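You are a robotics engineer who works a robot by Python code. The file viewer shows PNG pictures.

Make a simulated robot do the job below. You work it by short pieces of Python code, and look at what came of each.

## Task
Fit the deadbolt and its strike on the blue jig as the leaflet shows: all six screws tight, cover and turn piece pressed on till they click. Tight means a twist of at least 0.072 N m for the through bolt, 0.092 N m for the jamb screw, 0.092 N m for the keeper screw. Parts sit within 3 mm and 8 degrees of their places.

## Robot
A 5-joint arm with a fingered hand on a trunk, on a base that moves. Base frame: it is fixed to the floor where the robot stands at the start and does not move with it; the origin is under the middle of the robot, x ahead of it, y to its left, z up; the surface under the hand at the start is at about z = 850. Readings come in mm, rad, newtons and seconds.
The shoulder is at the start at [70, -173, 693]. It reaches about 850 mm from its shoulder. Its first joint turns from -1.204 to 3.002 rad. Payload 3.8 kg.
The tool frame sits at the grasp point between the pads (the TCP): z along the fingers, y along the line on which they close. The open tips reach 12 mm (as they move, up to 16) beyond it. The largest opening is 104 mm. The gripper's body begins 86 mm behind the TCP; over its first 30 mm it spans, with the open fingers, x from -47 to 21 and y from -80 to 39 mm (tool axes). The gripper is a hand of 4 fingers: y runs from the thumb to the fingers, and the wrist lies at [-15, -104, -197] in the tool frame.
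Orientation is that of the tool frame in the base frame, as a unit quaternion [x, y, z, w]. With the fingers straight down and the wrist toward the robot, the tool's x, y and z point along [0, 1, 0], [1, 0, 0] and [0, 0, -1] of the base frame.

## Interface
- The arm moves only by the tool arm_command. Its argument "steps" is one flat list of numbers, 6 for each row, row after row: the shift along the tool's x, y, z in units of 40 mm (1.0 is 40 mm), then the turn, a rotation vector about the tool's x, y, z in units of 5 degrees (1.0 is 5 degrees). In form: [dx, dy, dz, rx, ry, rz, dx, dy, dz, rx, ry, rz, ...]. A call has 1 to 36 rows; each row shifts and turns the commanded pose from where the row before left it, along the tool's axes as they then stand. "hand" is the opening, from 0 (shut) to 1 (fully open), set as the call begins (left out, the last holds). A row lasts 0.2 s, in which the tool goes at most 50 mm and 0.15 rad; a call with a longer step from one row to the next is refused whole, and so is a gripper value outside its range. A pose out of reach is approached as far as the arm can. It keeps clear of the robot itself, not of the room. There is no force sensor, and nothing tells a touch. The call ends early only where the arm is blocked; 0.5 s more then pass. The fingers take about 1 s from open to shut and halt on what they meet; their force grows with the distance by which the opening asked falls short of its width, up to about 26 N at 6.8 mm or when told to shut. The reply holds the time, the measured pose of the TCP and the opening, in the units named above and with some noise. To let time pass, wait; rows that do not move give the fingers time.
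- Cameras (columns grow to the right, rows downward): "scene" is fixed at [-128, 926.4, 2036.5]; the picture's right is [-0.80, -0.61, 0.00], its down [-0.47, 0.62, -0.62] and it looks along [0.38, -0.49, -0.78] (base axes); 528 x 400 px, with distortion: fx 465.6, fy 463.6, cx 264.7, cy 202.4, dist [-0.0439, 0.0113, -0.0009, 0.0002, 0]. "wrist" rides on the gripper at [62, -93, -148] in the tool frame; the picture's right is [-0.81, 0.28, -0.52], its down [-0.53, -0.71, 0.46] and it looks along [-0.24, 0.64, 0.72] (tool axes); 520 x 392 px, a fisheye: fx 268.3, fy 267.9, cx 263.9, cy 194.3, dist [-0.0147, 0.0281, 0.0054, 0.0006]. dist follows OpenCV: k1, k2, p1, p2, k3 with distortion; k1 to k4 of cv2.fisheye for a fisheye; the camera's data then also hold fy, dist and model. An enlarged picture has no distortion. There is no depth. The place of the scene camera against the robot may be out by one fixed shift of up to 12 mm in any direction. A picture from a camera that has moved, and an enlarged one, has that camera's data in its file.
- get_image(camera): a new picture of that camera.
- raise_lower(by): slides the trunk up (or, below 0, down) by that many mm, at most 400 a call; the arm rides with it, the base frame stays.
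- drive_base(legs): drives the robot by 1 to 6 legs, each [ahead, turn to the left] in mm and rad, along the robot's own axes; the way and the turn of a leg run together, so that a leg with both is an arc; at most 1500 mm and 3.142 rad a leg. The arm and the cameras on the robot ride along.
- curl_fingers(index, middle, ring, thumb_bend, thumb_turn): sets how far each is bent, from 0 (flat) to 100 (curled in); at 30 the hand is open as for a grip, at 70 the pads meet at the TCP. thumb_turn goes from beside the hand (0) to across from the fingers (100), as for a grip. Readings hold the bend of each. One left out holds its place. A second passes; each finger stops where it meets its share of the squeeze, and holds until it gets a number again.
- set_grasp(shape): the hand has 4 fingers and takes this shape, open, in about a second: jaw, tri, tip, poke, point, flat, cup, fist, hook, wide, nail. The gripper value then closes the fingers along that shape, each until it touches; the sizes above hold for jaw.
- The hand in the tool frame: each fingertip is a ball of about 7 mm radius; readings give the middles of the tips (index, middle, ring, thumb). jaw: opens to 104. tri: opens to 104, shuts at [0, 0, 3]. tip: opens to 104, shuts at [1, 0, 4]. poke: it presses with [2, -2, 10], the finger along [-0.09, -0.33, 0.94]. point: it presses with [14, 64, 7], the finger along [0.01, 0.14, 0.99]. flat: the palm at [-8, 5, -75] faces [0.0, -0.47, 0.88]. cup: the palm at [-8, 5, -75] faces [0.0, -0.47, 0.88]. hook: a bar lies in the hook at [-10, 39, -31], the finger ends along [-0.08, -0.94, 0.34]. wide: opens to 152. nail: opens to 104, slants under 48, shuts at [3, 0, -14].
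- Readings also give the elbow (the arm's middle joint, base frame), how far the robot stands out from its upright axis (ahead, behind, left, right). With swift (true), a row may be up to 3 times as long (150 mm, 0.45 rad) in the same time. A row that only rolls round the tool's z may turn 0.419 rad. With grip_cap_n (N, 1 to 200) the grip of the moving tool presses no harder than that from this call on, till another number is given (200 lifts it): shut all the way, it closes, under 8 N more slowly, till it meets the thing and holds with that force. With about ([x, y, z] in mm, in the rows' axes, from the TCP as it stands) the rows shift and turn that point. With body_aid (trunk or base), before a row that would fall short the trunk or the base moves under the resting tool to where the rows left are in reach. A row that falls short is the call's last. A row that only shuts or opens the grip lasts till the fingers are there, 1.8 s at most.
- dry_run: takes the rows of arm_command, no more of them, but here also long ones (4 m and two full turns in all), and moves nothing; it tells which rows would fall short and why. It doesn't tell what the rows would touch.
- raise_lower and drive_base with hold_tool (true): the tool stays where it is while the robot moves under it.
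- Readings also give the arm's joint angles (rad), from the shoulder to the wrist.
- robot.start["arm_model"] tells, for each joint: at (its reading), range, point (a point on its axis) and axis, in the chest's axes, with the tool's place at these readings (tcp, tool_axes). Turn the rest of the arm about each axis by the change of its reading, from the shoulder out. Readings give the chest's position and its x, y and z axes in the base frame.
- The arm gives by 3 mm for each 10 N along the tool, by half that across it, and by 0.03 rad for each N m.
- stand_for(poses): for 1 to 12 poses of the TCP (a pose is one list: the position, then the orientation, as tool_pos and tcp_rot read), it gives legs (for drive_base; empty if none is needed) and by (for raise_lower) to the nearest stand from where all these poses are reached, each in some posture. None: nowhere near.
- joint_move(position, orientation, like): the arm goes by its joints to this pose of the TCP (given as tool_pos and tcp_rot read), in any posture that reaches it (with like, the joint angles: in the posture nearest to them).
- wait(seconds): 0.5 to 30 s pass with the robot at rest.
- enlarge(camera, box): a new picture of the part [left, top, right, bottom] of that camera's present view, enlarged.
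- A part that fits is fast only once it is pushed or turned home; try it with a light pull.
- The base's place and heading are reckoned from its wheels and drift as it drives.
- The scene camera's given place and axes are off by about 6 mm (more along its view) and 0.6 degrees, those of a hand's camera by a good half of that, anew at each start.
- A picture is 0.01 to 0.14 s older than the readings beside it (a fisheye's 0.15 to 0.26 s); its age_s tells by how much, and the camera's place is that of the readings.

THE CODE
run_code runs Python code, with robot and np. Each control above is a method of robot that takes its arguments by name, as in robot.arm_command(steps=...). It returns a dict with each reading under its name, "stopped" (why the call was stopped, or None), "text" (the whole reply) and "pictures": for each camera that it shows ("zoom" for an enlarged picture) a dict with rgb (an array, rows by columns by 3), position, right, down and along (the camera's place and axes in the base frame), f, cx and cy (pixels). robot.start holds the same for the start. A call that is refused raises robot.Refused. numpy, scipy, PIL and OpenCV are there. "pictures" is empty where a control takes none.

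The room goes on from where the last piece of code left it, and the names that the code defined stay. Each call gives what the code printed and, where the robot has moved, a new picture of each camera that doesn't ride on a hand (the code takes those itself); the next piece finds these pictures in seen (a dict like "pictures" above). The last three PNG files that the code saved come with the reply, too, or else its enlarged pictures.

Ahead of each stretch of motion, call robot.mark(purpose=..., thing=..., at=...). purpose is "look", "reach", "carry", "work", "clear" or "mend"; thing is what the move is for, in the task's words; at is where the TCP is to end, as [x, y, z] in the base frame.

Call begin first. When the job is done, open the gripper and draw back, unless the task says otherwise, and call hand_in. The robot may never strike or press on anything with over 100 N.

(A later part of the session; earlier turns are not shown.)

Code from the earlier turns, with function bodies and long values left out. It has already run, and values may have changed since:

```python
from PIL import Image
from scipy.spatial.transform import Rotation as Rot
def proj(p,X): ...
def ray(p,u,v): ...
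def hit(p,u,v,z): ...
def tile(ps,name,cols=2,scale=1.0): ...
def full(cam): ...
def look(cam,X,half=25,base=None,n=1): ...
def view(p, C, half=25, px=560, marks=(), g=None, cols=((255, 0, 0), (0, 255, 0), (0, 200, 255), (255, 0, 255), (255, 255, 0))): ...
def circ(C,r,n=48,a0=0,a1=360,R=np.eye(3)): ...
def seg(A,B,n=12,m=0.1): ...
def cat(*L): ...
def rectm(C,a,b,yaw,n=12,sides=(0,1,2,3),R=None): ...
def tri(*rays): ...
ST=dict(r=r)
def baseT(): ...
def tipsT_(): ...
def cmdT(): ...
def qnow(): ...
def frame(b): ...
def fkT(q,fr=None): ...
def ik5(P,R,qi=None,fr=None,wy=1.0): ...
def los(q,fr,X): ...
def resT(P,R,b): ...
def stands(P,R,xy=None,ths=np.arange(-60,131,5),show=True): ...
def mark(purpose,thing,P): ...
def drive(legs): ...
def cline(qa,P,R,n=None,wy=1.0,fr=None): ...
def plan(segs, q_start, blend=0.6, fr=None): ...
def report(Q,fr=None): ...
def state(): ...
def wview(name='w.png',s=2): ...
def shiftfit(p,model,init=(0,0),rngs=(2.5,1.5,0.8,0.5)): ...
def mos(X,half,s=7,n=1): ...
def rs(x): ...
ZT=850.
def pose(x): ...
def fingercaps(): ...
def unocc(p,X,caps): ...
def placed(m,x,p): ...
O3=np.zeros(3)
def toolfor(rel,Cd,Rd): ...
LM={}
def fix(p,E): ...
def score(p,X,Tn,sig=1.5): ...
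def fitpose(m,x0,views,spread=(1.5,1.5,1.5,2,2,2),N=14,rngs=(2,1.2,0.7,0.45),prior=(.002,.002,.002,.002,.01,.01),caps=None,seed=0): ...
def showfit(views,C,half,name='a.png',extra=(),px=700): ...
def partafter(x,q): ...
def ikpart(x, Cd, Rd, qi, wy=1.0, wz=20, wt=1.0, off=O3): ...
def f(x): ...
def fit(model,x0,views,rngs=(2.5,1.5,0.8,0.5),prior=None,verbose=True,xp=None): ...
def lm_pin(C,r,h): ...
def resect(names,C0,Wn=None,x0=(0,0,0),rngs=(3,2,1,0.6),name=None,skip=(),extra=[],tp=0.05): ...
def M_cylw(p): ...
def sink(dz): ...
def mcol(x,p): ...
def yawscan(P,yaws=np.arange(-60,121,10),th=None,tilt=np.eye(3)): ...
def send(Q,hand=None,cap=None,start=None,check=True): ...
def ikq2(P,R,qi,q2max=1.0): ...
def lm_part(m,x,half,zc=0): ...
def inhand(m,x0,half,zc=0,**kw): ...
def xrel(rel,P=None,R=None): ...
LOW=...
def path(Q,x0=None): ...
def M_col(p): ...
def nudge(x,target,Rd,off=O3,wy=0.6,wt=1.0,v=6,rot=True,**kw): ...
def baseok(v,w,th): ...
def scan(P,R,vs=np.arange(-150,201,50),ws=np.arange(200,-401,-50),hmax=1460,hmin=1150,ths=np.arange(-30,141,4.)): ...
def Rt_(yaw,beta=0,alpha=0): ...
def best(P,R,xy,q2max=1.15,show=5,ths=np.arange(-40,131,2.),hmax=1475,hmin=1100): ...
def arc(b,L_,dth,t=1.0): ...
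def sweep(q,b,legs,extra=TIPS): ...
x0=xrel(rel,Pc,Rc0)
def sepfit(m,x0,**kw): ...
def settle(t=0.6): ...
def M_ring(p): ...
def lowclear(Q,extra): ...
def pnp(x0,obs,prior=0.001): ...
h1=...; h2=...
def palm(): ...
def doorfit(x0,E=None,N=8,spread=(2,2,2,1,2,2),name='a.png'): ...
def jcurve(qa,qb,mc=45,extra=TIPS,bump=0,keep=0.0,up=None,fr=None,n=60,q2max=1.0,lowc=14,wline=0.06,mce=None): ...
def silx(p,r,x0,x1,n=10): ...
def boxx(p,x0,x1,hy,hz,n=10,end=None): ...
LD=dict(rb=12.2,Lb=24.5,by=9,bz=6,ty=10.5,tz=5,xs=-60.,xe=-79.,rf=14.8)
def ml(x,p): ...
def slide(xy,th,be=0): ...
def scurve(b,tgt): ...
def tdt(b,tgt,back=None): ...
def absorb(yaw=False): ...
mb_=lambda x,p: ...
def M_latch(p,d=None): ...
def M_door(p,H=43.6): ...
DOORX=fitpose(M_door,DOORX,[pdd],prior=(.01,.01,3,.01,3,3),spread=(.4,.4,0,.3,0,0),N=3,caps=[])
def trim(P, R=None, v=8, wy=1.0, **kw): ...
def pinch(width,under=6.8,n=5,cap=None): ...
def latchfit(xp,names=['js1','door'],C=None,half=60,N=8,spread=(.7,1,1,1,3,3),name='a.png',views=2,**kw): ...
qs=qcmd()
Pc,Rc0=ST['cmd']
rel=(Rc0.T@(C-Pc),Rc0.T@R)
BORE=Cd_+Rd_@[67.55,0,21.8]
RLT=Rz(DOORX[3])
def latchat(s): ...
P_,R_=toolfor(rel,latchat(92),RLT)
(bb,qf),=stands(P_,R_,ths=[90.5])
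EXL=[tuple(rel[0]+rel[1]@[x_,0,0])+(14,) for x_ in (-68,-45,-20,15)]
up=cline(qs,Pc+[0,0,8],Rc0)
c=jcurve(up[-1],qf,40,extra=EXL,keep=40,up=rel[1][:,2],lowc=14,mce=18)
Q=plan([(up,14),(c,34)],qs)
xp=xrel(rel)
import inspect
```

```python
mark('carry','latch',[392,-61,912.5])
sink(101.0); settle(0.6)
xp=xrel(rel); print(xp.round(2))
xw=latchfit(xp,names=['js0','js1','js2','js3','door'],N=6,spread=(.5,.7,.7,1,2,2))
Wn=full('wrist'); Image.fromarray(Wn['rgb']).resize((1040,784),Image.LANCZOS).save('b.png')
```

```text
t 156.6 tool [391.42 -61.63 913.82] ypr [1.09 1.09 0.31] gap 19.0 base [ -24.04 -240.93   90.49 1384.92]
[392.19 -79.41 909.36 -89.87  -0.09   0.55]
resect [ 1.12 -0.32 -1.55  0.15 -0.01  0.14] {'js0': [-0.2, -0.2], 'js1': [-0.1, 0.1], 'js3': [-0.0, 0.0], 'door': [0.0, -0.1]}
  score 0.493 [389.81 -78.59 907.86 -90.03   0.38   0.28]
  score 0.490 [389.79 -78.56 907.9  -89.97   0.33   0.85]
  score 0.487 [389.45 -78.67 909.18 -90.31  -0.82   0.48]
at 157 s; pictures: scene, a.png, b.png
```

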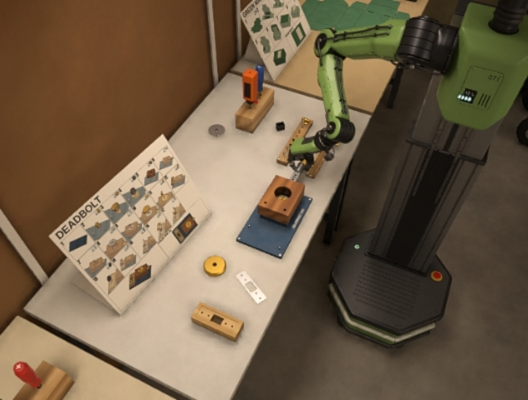

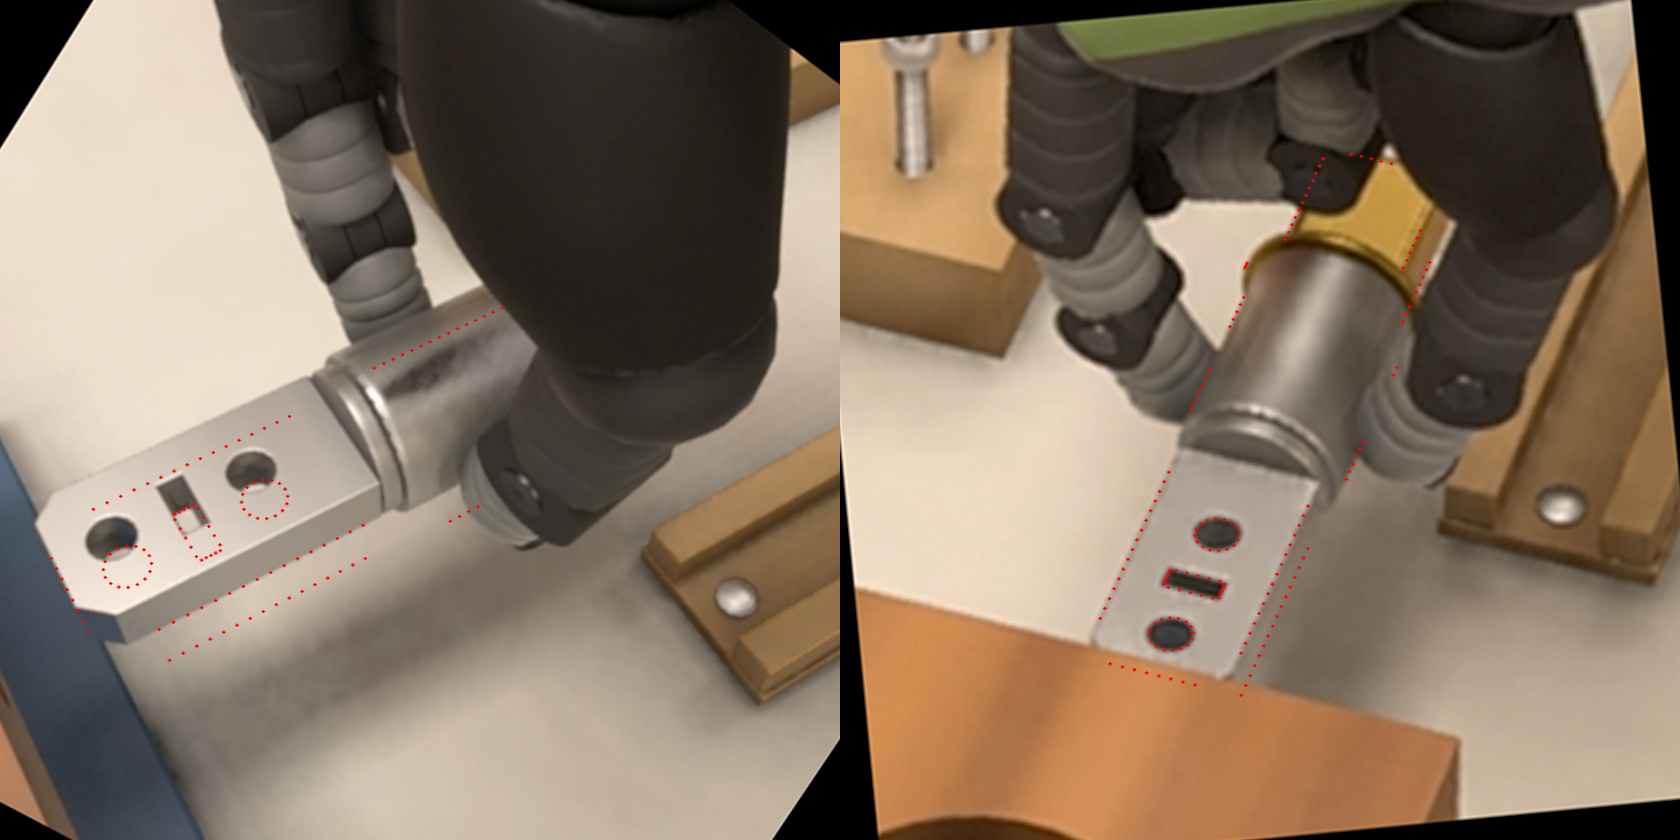

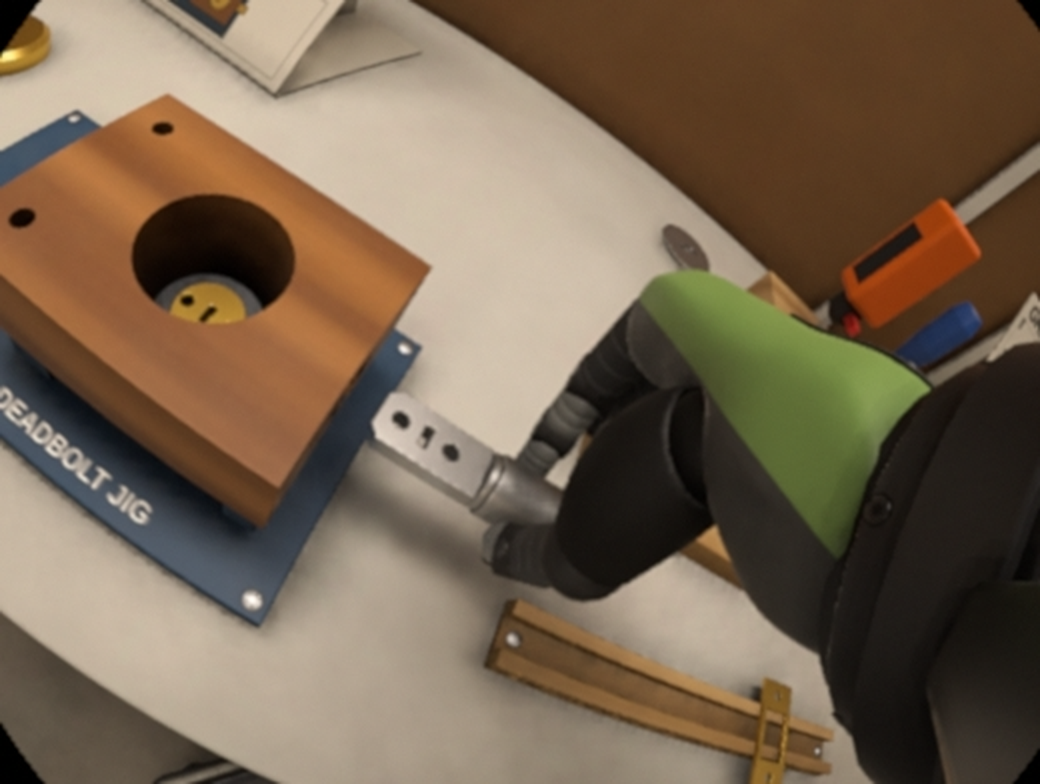

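```python
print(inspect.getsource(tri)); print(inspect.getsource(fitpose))
C0,R0_=pose(xp); C=C0+R0_@[-25,0,0]
va,vb=[view(p,C,60,840) for p in ST['views']]
h1=tri([(va,(111,538)),(vb,(330,634))]); h2=tri([(va,(251,470)),(vb,(377,533))]); print(h1,h2)
```

```text
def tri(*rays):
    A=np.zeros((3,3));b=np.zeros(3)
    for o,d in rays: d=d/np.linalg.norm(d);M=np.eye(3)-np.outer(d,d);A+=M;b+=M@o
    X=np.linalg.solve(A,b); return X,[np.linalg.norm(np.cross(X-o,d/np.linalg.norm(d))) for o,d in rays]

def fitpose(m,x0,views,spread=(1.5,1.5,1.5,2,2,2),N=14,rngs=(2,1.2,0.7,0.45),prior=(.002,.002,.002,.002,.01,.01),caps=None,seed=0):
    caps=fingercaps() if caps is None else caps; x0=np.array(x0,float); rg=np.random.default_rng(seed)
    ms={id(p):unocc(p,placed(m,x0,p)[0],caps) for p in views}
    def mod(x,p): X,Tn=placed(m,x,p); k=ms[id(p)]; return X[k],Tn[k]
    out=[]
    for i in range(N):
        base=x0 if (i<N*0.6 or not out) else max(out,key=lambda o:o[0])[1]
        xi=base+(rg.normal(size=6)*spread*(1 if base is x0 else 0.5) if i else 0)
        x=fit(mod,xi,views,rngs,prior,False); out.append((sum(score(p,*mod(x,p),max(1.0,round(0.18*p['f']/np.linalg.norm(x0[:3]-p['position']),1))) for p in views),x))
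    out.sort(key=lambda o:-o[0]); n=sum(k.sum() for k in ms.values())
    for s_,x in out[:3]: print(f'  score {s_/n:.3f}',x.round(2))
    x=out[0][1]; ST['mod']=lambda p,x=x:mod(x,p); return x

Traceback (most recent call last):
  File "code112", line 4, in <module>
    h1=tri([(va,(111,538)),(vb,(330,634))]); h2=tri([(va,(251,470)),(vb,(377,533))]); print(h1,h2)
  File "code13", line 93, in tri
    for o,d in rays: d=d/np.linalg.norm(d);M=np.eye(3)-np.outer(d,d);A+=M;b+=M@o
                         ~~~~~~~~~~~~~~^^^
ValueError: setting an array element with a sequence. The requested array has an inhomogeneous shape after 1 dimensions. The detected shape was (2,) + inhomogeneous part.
at 157 s; pictures: none, as the robot has not moved
```

```python
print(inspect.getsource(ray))
h1=tri(ray(va,(111,538)),ray(vb,(330,634))); h2=tri(ray(va,(251,470)),ray(vb,(377,533))); print(h1,h2)
x0=np.array([0,0,0,-90,0,0.]); m_=(h1[0]+h2[0])/2; x0[:3]=m_-[0,60,4.4]
xw=fitpose(M_latch,x0,ST['views'],spread=(.3,.3,.3,.7,1.5,1.5),N=8,rngs=(1.2,0.8,0.5,0.4)); showfit(ST['views'],C,60,'a.png',px=840)
```

```text
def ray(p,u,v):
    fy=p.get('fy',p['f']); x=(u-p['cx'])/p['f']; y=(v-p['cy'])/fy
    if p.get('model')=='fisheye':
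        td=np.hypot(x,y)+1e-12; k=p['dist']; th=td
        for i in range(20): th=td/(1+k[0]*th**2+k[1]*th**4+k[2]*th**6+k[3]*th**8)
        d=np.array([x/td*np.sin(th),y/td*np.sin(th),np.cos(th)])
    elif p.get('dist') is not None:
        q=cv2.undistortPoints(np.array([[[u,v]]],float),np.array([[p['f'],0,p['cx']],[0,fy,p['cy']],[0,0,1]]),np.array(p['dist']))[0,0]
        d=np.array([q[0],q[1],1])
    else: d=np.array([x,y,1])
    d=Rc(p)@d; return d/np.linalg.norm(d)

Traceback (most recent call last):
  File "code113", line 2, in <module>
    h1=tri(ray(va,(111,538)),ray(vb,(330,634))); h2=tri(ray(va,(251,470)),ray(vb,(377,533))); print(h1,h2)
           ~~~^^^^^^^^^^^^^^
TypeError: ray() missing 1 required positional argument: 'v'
at 157 s; pictures: none, as the robot has not moved
```

```python
def tri2(*obs): return tri(*[(p['position'],ray(p,*uv)) for p,uv in obs])
h1=tri2((va,(111,538)),(vb,(330,634))); h2=tri2((va,(251,470)),(vb,(377,533))); print(h1,h2)
x0=np.array([0,0,0,-90,0,0.]); m_=(h1[0]+h2[0])/2; x0[:3]=m_-[0,60,4.4]
xw=fitpose(M_latch,x0,ST['views'],spread=(.3,.3,.3,.7,1.5,1.5),N=8,rngs=(1.2,0.8,0.5,0.4)); showfit(ST['views'],C,60,'a.png',px=840)
```

```text
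(array([390.866,  -7.589, 915.594]), [np.float64(1.8995261687505773), np.float64(1.8995261687505716)]) (array([390.582, -27.508, 916.042]), [np.float64(1.9076203992823473), np.float64(1.9076203992823584)])
  score 0.492 [389.5  -78.67 908.75 -90.26  -0.43   0.47]
  score 0.490 [389.2  -78.61 909.9  -90.5   -1.41   0.33]
  score 0.489 [389.5  -78.57 908.82 -90.19  -0.42   0.79]
at 157 s; pictures: a.png
```

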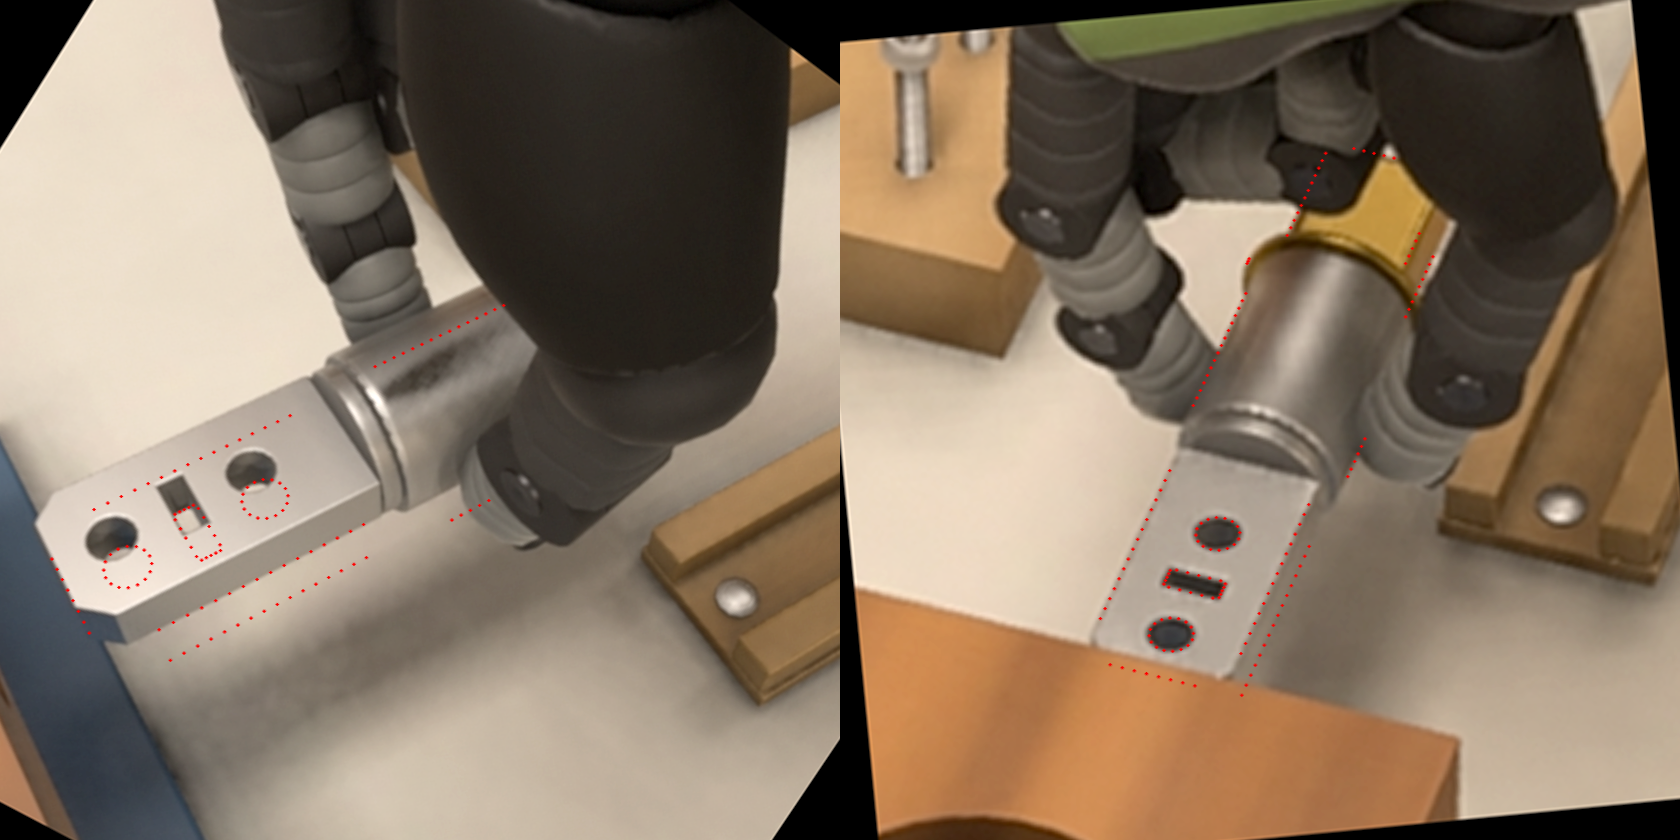

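```python
for k in ('js0','js1','js2','js3','door'): print(k,LM[k]['C'])
Cq=np.array([391,5,905.])
a=fix(look('wrist',Cq,80,None,2),ST['E']); b=mos(Cq,80,7,1)
dm=lambda p:placed(M_door,DOORX,p)[0]
js=np.vstack([LM[k]['m'](a)[0] for k in ('js0','js1','js2','js3')])
tile([view(p,Cq,85,840,marks=[dm(p),js,placed(M_latch,xp,p)[0]]) for p in (a,b)],'a.png',2)
print(a['position'],ST['views'][0]['position'],Wn['position'])
```

```text
js0 [458.3   3.8 862.3]
js1 [322.3   3.8 862.3]
js2 [322.3 239.8 862.3]
js3 [458.3 239.8 862.3]
door [390.76   79.862 912.197]
[ 296.958    3.436 1066.219] [ 296.958    3.436 1066.219] [ 297.926    2.488 1064.805]
at 157 s; pictures: a.png
```

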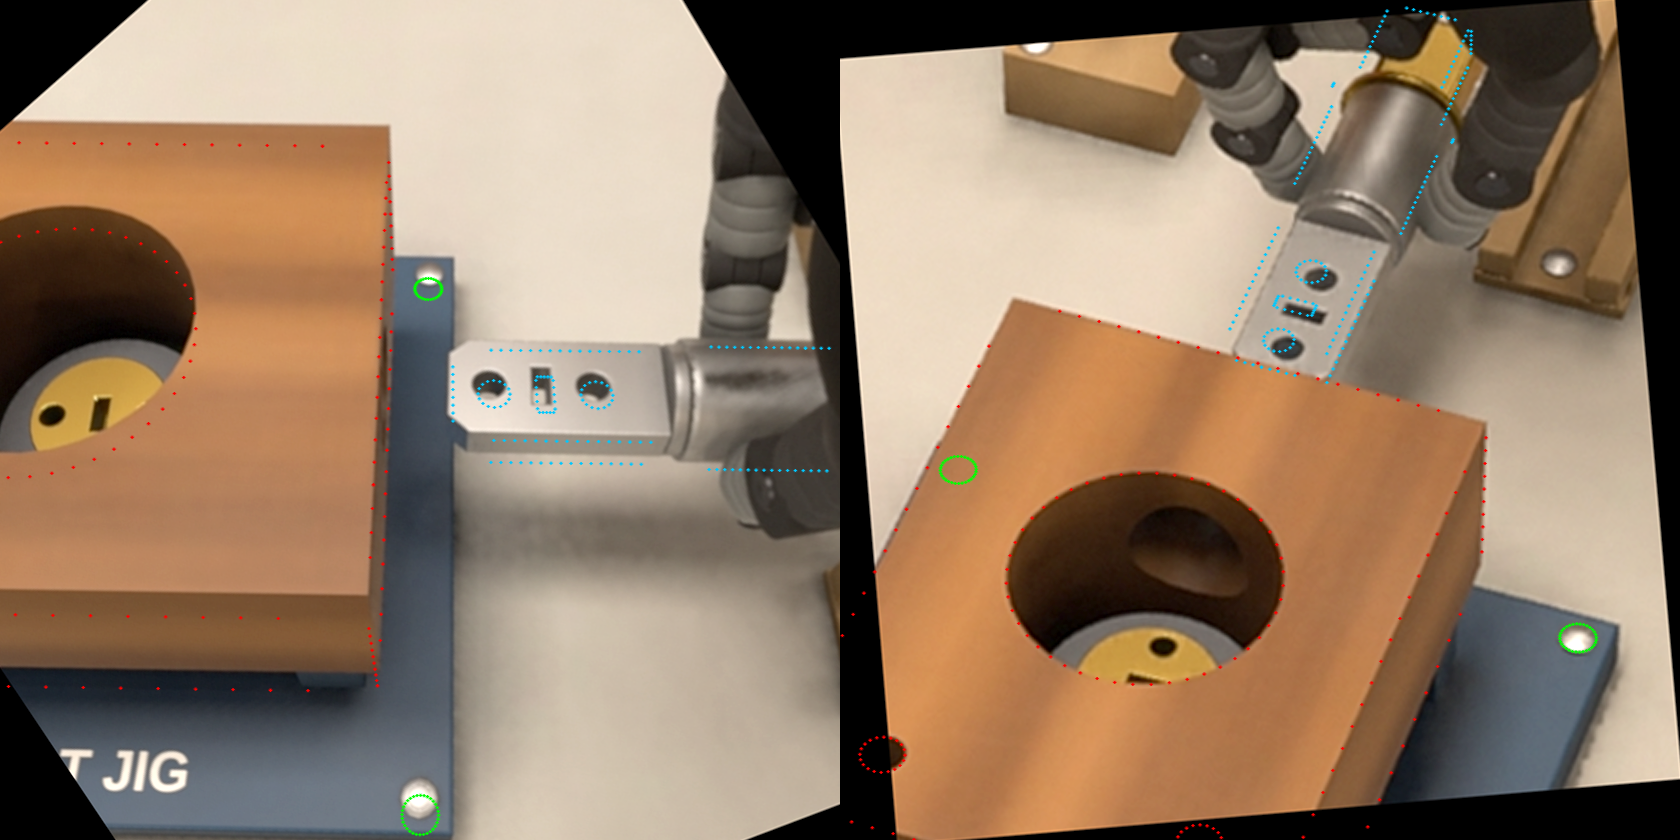

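```python
def resect(names,C0,Wn=None,x0=(0,0,0),rngs=(3,2,1,0.6),name=None,skip=(),extra=[],tp=0.05,multi=4.0):
    Wn=Wn or full('wrist'); caps=fingercaps()+list(extra); vs=[]; C0=np.asarray(C0,float); x0=np.asarray(x0,float)
    for k in names:
        l=LM[k]; uv=proj(Wn,l['C']+x0)[0]
        if k in skip or not(14<uv[0]<506 and 14<uv[1]<378) or Wn['along']@(l['C']-Wn['position'])<0.45*np.linalg.norm(l['C']-Wn['position']): continue
        X,Tn=l['m'](Wn); ok=unocc(Wn,X+x0,caps)
        if ok.mean()<0.55: continue
        p=look('wrist',l['C']+x0,l['half']*1.3+multi,Wn,2); p['lm']=(X[ok],Tn[ok]);p['k']=k; vs.append(p)
    def mod(x,p):
        dR=Rot.from_rotvec(np.radians(x[3:])).as_matrix(); return C0+(p['lm'][0]-C0)@dR.T+x[:3],p['lm'][1]@dR.T
    def sc(x): return [score(p,*mod(x,p),max(1.0,round(0.25*p['f']/np.linalg.norm(LM[p['k']]['C']-p['position']),1)))/len(p['lm'][0]) for p in vs]
    starts=[np.array([i,j,0.])*multi for i in (0,-1,1) for j in (0,-1,1)] if multi else [O3]
    out=[]
    for s in starts:
        x=fit(mod,np.r_[x0+s,0,0,0],vs,rngs,prior=(tp,tp,.25,2.5,2.5,1.0),verbose=False,xp=np.r_[x0,0,0,0]); out.append((np.mean(sc(x)),x))
    out.sort(key=lambda o:-o[0]); x=out[0][1]
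    print('resect',x.round(2),'scores',[round(o[0],2) for o in out[:4]],{p['k']:(round(s_,2),shiftfit(p,mod(x,p),rngs=(1,0.6))[:2].round(1).tolist()) for p,s_ in zip(vs,sc(x))})
    if name: tile([view(p,LM[p['k']]['C']+x[:3],LM[p['k']]['half'],280,marks=[mod(x,p)[0]]) for p in vs],name,6)
    return C0,x
E=resect(['js0','js1','js2','js3','door'],C,x0=(3,0,0),extra=palm()[:1],name='b.png'); ST['E']=E
```

```text
resect [ 3.91 -0.56  1.    0.25 -0.22 -0.09] scores [np.float32(0.72), np.float32(0.69), np.float32(0.3), np.float32(0.29)] {'js0': (np.float32(0.76), [0.2, -0.0]), 'js1': (np.float32(0.6), [-0.3, 0.0]), 'js3': (np.float32(0.66), [0.1, 0.1]), 'door': (np.float32(0.84), [-0.1, -0.0])}
at 157 s; pictures: b.png
```

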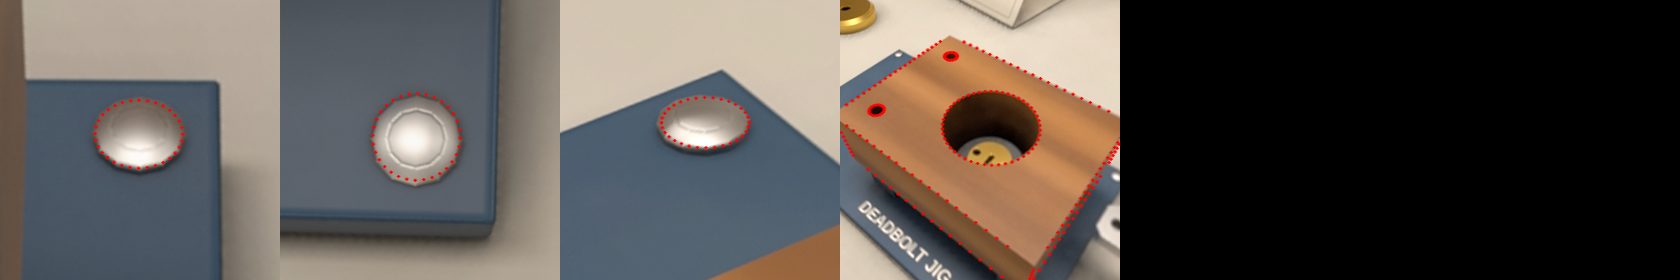

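```python
absorb()
xp=xrel(rel); print(xp.round(2))
xp[:3]=[389.5,-78.7,908.7]
xw=latchfit(xp,names=['js0','js1','js3','door'],N=8,spread=(.5,.7,.7,1,2,2))
print(xrel(rel).round(2), BORE)
```

```text
[388.28 -78.85 908.36 -89.87  -0.09   0.55]
resect [-0.32 -0.    0.17  0.2  -0.12 -0.12] scores [np.float32(0.74), np.float32(0.37), np.float32(0.37), np.float32(0.32)] {'js0': (np.float32(0.71), [0.5, 0.1]), 'js1': (np.float32(0.85), [-0.0, 0.0]), 'js3': (np.float32(0.56), [0.3, 0.3]), 'door': (np.float32(0.85), [-0.0, -0.0])}
  score 0.669 [389.44 -78.04 909.43 -90.47  -0.36  -1.14]
  score 0.669 [389.42 -78.24 909.63 -90.46  -0.71  -0.35]
  score 0.668 [389.27 -78.31 909.94 -90.69  -1.09  -0.81]
[388.28 -78.85 908.36 -89.87  -0.09   0.55] [390.974  12.274 908.876]
at 157 s; pictures: a.png
```

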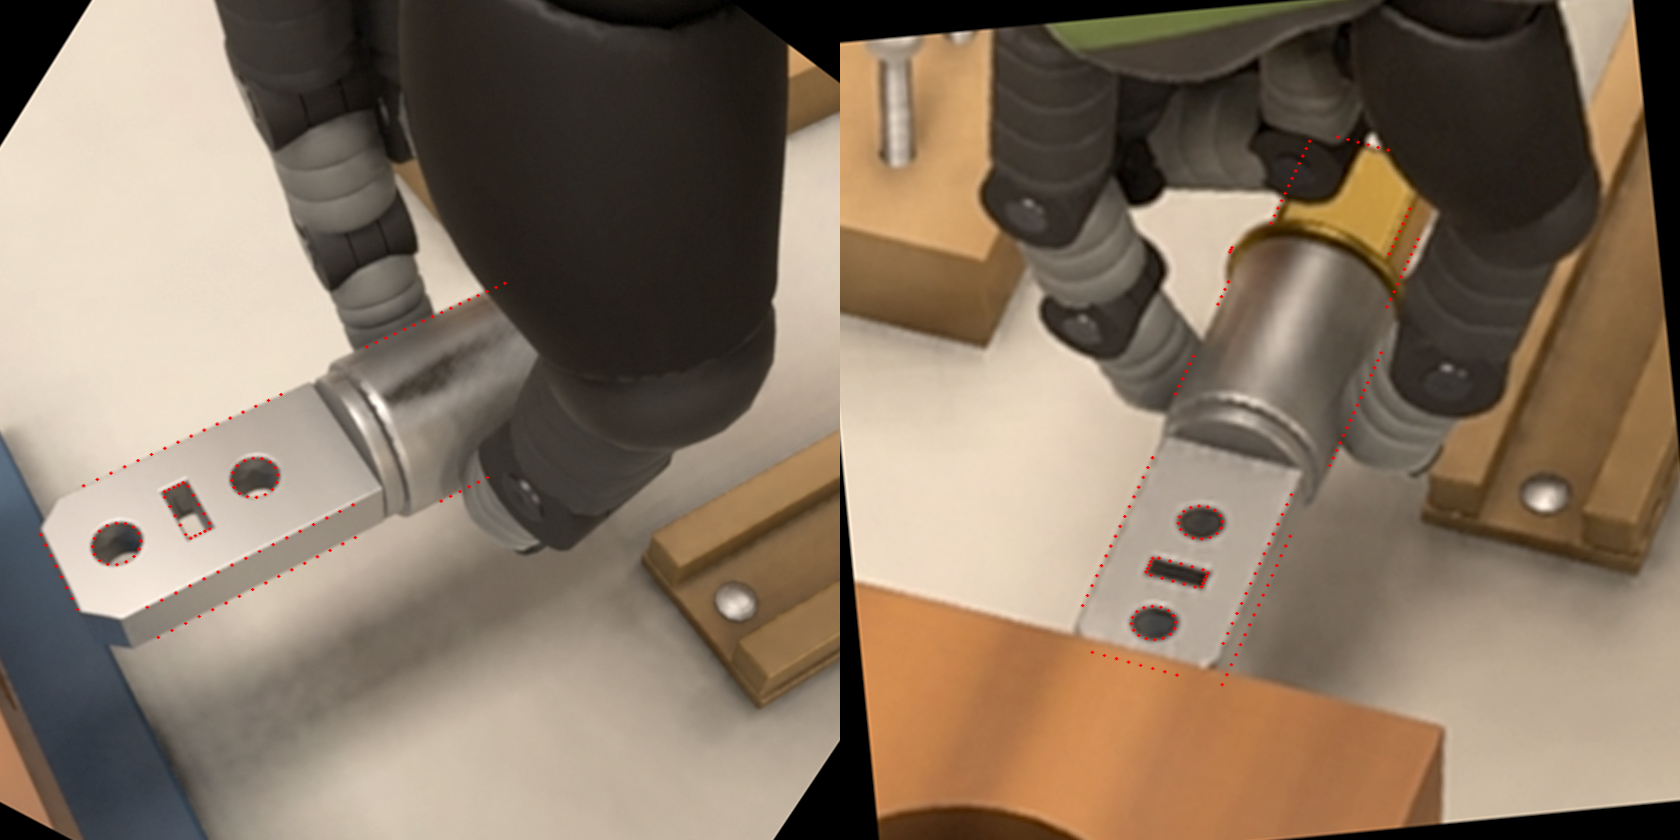

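```python
print(tipsT_())
xw=np.array([389.4,-78.2,909.5,-90.45,-0.5,-0.4])
qs=ik5(*ST['cmd'],qnow())
Q=[];q=qs
for s in [88,84]+list(np.arange(80,39.9,-4)):
    q=ikpart(xw,latchat(s)+RLT@[-45,0,0],RLT,q,wy=1,wt=1,off=np.array([-45,0,0.])); Q.append(q)
    print(s,partafter(xw,q).round(2),q.round(2))
```

```text
[[403.19  -60.274 908.612]
 [382.868 -69.48  971.09 ]
 [382.856 -87.022 978.696]
 [368.37  -60.341 909.053]]
88 [391.26 -75.73 908.84 -89.81   0.05  -0.12] [-0.86  0.89  2.26 -1.6   2.19]
84 [391.25 -71.73 908.82 -89.8    0.08  -0.19] [-0.84  0.88  2.25 -1.6   2.18]
80.0 [391.25 -67.73 908.8  -89.79   0.1   -0.26] [-0.82  0.87  2.25 -1.61  2.16]
76.0 [391.24 -63.73 908.78 -89.79   0.12  -0.32] [-0.81  0.87  2.24 -1.62  2.14]
72.0 [391.22 -59.73 908.78 -89.79   0.13  -0.37] [-0.79  0.86  2.24 -1.62  2.13]
68.0 [391.21 -55.73 908.77 -89.79   0.14  -0.41] [-0.77  0.85  2.23 -1.63  2.11]
64.0 [391.2  -51.73 908.77 -89.79   0.14  -0.44] [-0.75  0.84  2.23 -1.64  2.1 ]
60.0 [391.18 -47.73 908.76 -89.79   0.14  -0.47] [-0.74  0.83  2.22 -1.64  2.08]
56.0 [391.17 -43.73 908.77 -89.8    0.14  -0.48] [-0.72  0.83  2.22 -1.65  2.07]
52.0 [391.15 -39.73 908.77 -89.8    0.14  -0.49] [-0.7   0.82  2.21 -1.66  2.05]
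48.0 [391.14 -35.73 908.78 -89.8    0.13  -0.49] [-0.69  0.81  2.21 -1.66  2.04]
44.0 [391.12 -31.73 908.78 -89.81   0.12  -0.48] [-0.67  0.8   2.2  -1.67  2.02]
40.0 [391.11 -27.73 908.79 -89.81   0.11  -0.46] [-0.65  0.8   2.19 -1.67  2.01]
at 157 s; pictures: none, as the robot has not moved
```

```python
mark('carry','latch',fkT(Q[-1])[0])
xp=partafter(xw,Q[-1])
send(plan([(Q,10)],qs)); settle(0.6)
def M_latch_out(p,s):
    X,Tn=M_latch(p); k=X[:,0]>-s+3; return X[k],Tn[k]
def M_barrel(p):
    d=LD; return cat(silx(p,d['rb'],-30,-1,24),boxx(p,5,d['Lb'],d['by'],d['bz'],14,d['Lb']),silx(p,d['rf'],1.2,2.4,3))
xw2=latchfit(xp,names=['js0','js1','js3','door'],N=6,spread=(.5,.5,.5,.5,1,1),m=M_barrel,prior=(.01,.05,.01,.3,.3,.3)); print(xp.round(2))
```

```text
t 158.6 tool [389.39 -10.57 911.81] ypr [1.66 1.21 0.87] gap 18.9 base [ -27.86 -239.88   90.49 1383.91]
resect [-0.36  0.7   0.13  0.13 -0.02 -0.18] scores [np.float32(0.52), np.float32(0.41), np.float32(0.26), np.float32(0.23)] {'js0': (np.float32(0.03), [0.1, -0.0]), 'js1': (np.float32(0.75), [-0.1, -0.3]), 'js3': (np.float32(0.43), [0.3, 0.4]), 'door': (np.float32(0.86), [-0.0, 0.0])}
  score 0.463 [390.81 -25.73 908.65 -89.27  -1.09  -1.12]
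  score 0.462 [390.84 -25.75 908.61 -89.2   -0.95  -0.89]
  score 0.438 [391.04 -27.04 908.24 -89.35  -0.84  -0.62]
[391.11 -27.73 908.79 -89.81   0.11  -0.46]
at 159 s; pictures: scene, a.png
```

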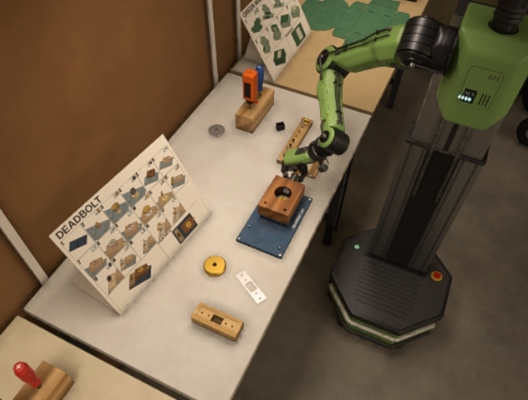

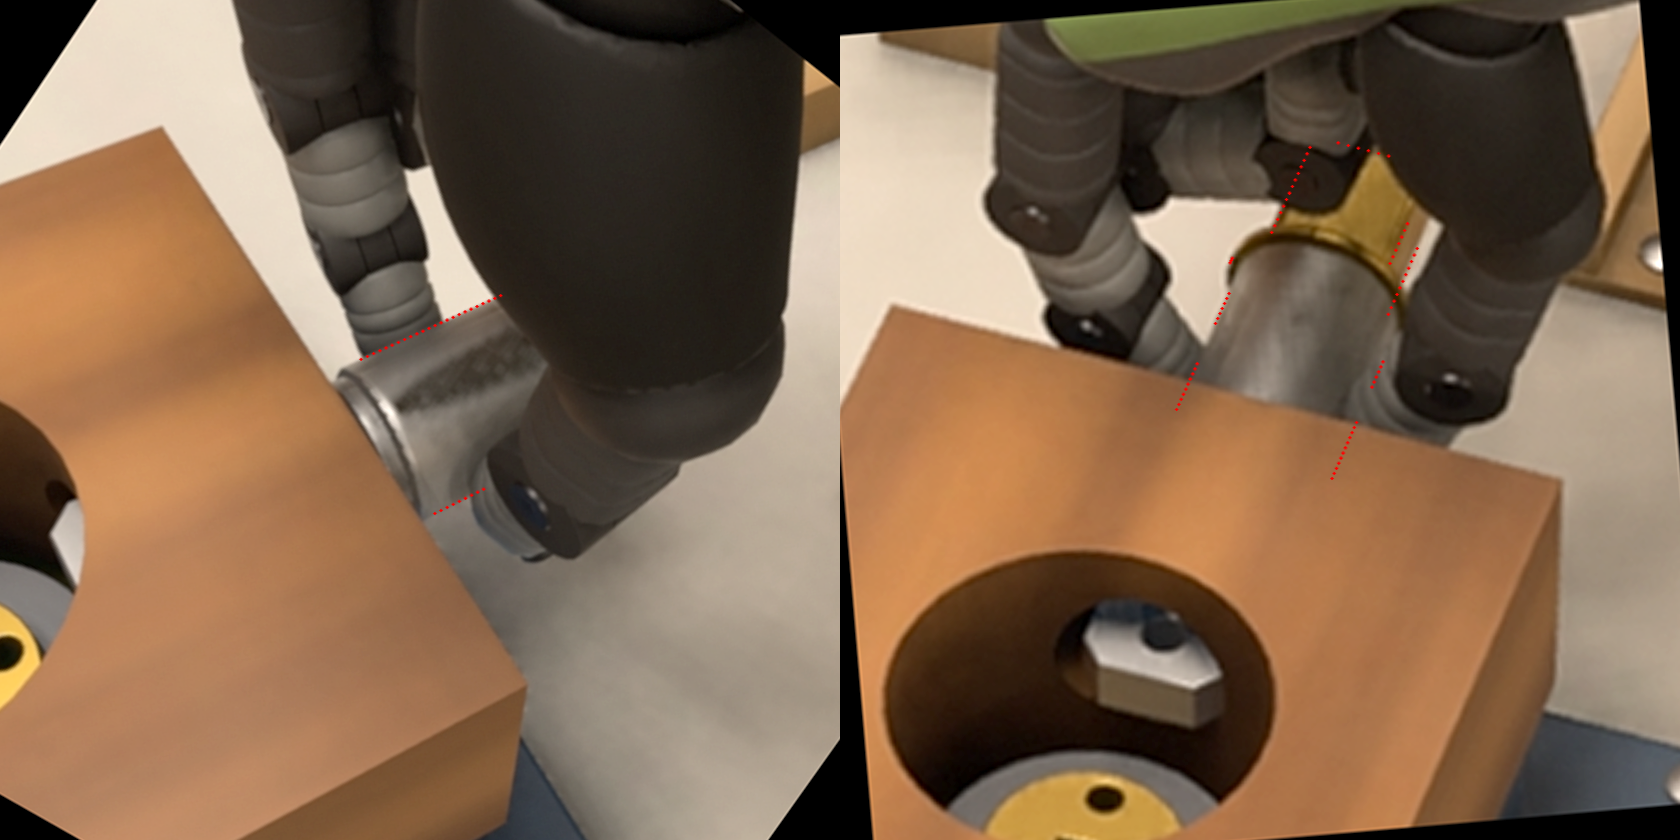

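```python
qs=ik5(*ST['cmd'],qnow()); xq=xp.copy(); xq[:3]=[390.95,-27.2,908.65]
Q=[];q=qs
for s in [37,34,31,28.5]:
    q=ikpart(xq,latchat(s)+RLT@[-33,0,0],RLT,q,wy=1,wt=1,off=np.array([-33,0,0.])); Q.append(q)
xp=partafter(xq,Q[-1]); mark('carry','latch',fkT(Q[-1])[0])
send(plan([(Q,4)],qs)); settle(0.6)
xw2=latchfit(xp,names=['js1','js3','door'],N=6,spread=(.5,.5,.5,.5,1,1),m=M_barrel,prior=(.01,.05,.01,.3,.3,.3)); print(xp.round(2),ST['cmd'][0]); print(tipsT_())
```

```text
t 160.3 tool [388.99  -1.82 910.91] ypr [1.66 1.29 0.79] gap 18.9 base [ -27.64 -240.84   90.47 1383.91]
resect [ 0.18  1.05  0.07  0.3  -0.08 -0.13] scores [np.float32(0.73), np.float32(0.49), np.float32(0.38), np.float32(0.32)] {'js1': (np.float32(0.61), [-0.0, -0.5]), 'js3': (np.float32(0.72), [0.1, 0.1]), 'door': (np.float32(0.86), [-0.0, 0.0])}
  score 0.330 [388.47 -13.09 912.71 -90.05  -0.82  -0.65]
  score 0.326 [389.18 -16.33 911.35 -90.39  -0.49  -0.82]
  score 0.308 [389.11 -13.04 912.33 -90.79  -0.81  -0.58]
[391.07 -16.23 908.83 -89.81   0.08  -0.41] [389.651   0.929 911.207]
[[404.564  -0.917 907.175]
 [384.114 -10.833 969.502]
 [384.252 -28.436 976.966]
 [369.686  -2.638 907.369]]
at 161 s; pictures: scene, a.png
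```

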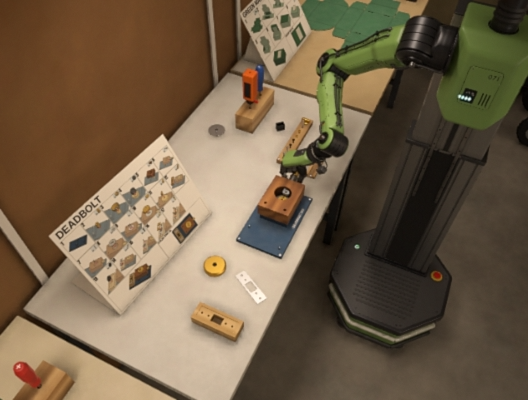

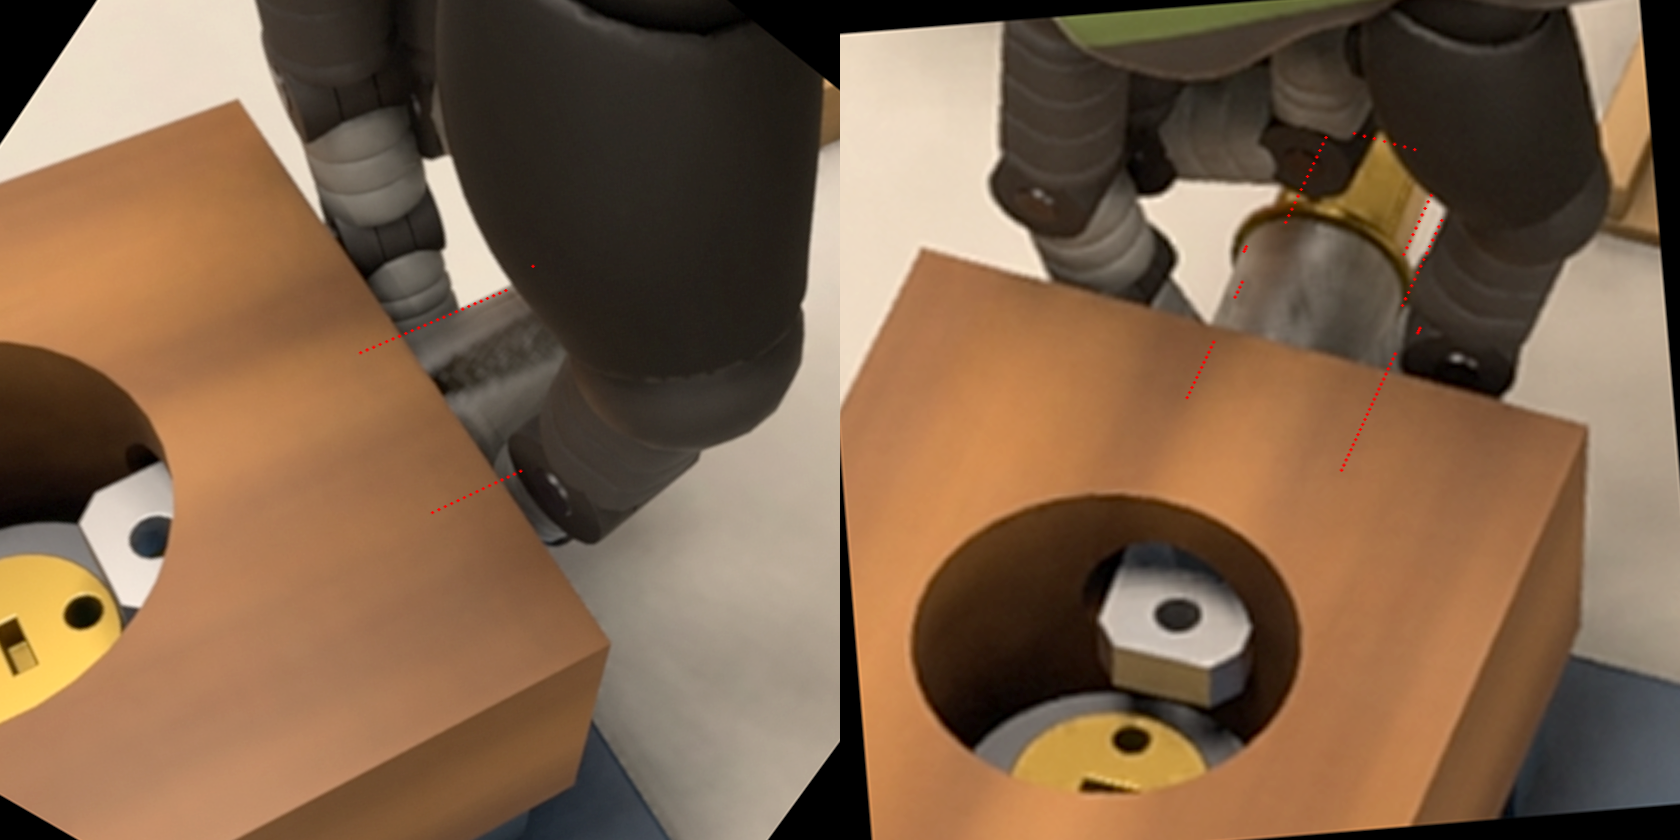

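```python
C0,R0_=pose(xp); C=C0+R0_@[-25,0,0]
va,vb=[view(p,C,60,840) for p in ST['views']]
h1=tri2((va,(152,536)),(vb,(1177-840,615))); print(h1)
print('scene only at z 913.2',hit(vb,1177-840,615,913.2) if True else '')
Cq=np.array([390.,5,912.]); a=fix(look('wrist',Cq,35,None,3),ST['E']); tile([view(a,Cq,35,840)],'a.png',1)
```

```text
(array([388.714,  49.869, 912.499]), [np.float64(0.19251760958349887), np.float64(0.19251760958333003)])
scene only at z 913.2 [388.327  50.571 913.2  ]
at 161 s; pictures: a.png
```

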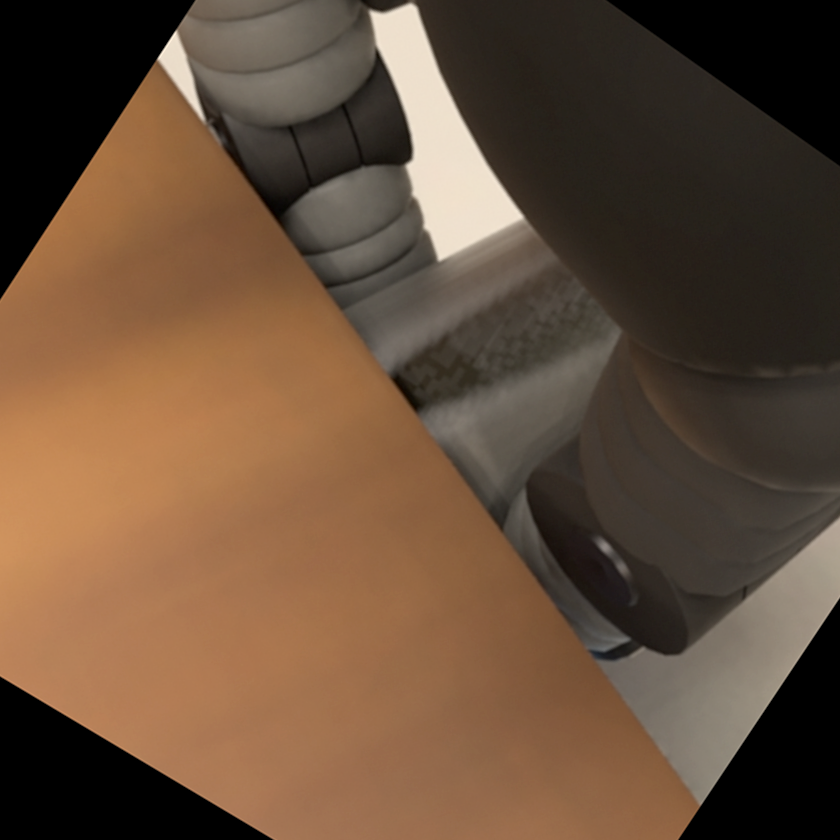

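```python
def indoor(X):
    C,R=pose(DOORX); Y=(X-C)@R
    box=(abs(Y[...,0])<67.55)&(abs(Y[...,1])<50)&(Y[...,2]>0)&(Y[...,2]<43.6)
    big=np.hypot(Y[...,0]-7.6,Y[...,1])<26.7; side=(np.hypot(Y[...,1],Y[...,2]-21.8)<12.65)&(Y[...,0]>0)
    return box&~big&~side
def doorvis(p,X,mg=1.0):
    ok=np.ones(len(X),bool)
    for o in (O3,[mg,0,0],[-mg,0,0],[0,mg,0],[0,-mg,0]):
        d=p['position']-X; d/=np.linalg.norm(d,axis=1)[:,None]; t=np.arange(3,90,0.8)
        ok&=~indoor(X[:,None]+np.array(o)+d[:,None]*t[None,:,None]).any(1)
    return ok
_unocc=unocc
def fitpose2(m,x0,views,vis=doorvis,**kw):
    global unocc
    unocc=lambda p,X,caps:_unocc(p,X,caps)&vis(p,X)
    try: return fitpose(m,x0,views,**kw)
    finally: unocc=_unocc
def M_latch2(p):
    d=LD; tz=d['tz']; xs=d['xs']; ty=d['ty']; xe=d['xe']; ch=3.6
    o=[silx(p,d['rb'],-30,-1,24),boxx(p,5,d['Lb'],d['by'],d['bz'],12,d['Lb']),circ([xs+10,0,tz],3.1,24),circ([xs-10,0,tz],3.1,24),rectm([xs,0,tz],3.4,8.2,0,6),silx(p,d['rf'],1.2,2.4,3),
       seg([xe,-ty+ch,tz],[xe,ty-ch,tz],10),seg([xe,ty-ch,tz],[xe+ch,ty,tz],4),seg([xe,-ty+ch,tz],[xe+ch,-ty,tz],4),seg([xe+ch,ty,tz],[-37,ty,tz],24),seg([xe+ch,-ty,tz],[-37,-ty,tz],24)]
    if p['position'][0]<xe: o.append(seg([xe,-ty+ch,-tz],[xe,ty-ch,-tz],10))
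    return cat(*o)
x0=np.array([390.8,-19.8,908.6,-88.3,0,0])
xw2=fitpose2(M_latch2,x0,ST['views'],spread=(.7,.4,.5,.6,.7,2),N=14,rngs=(1.5,1,0.6,0.4)); showfit(ST['views'],C,60,'a.png',px=840)
C1,R1=pose(xw2); print('barrel front',C1+R1@[-33,0,0],'bore',BORE)
```

```text
score 0.735 [391.59 -20.8  909.78 -87.87  -1.73  -1.29]
  score 0.735 [391.6  -20.81 909.74 -87.9   -1.72  -1.36]
  score 0.734 [391.58 -20.88 909.88 -87.71  -2.07   0.31]
barrel front [390.371  12.159 908.755] bore [390.974  12.274 908.876]
at 161 s; pictures: a.png
```

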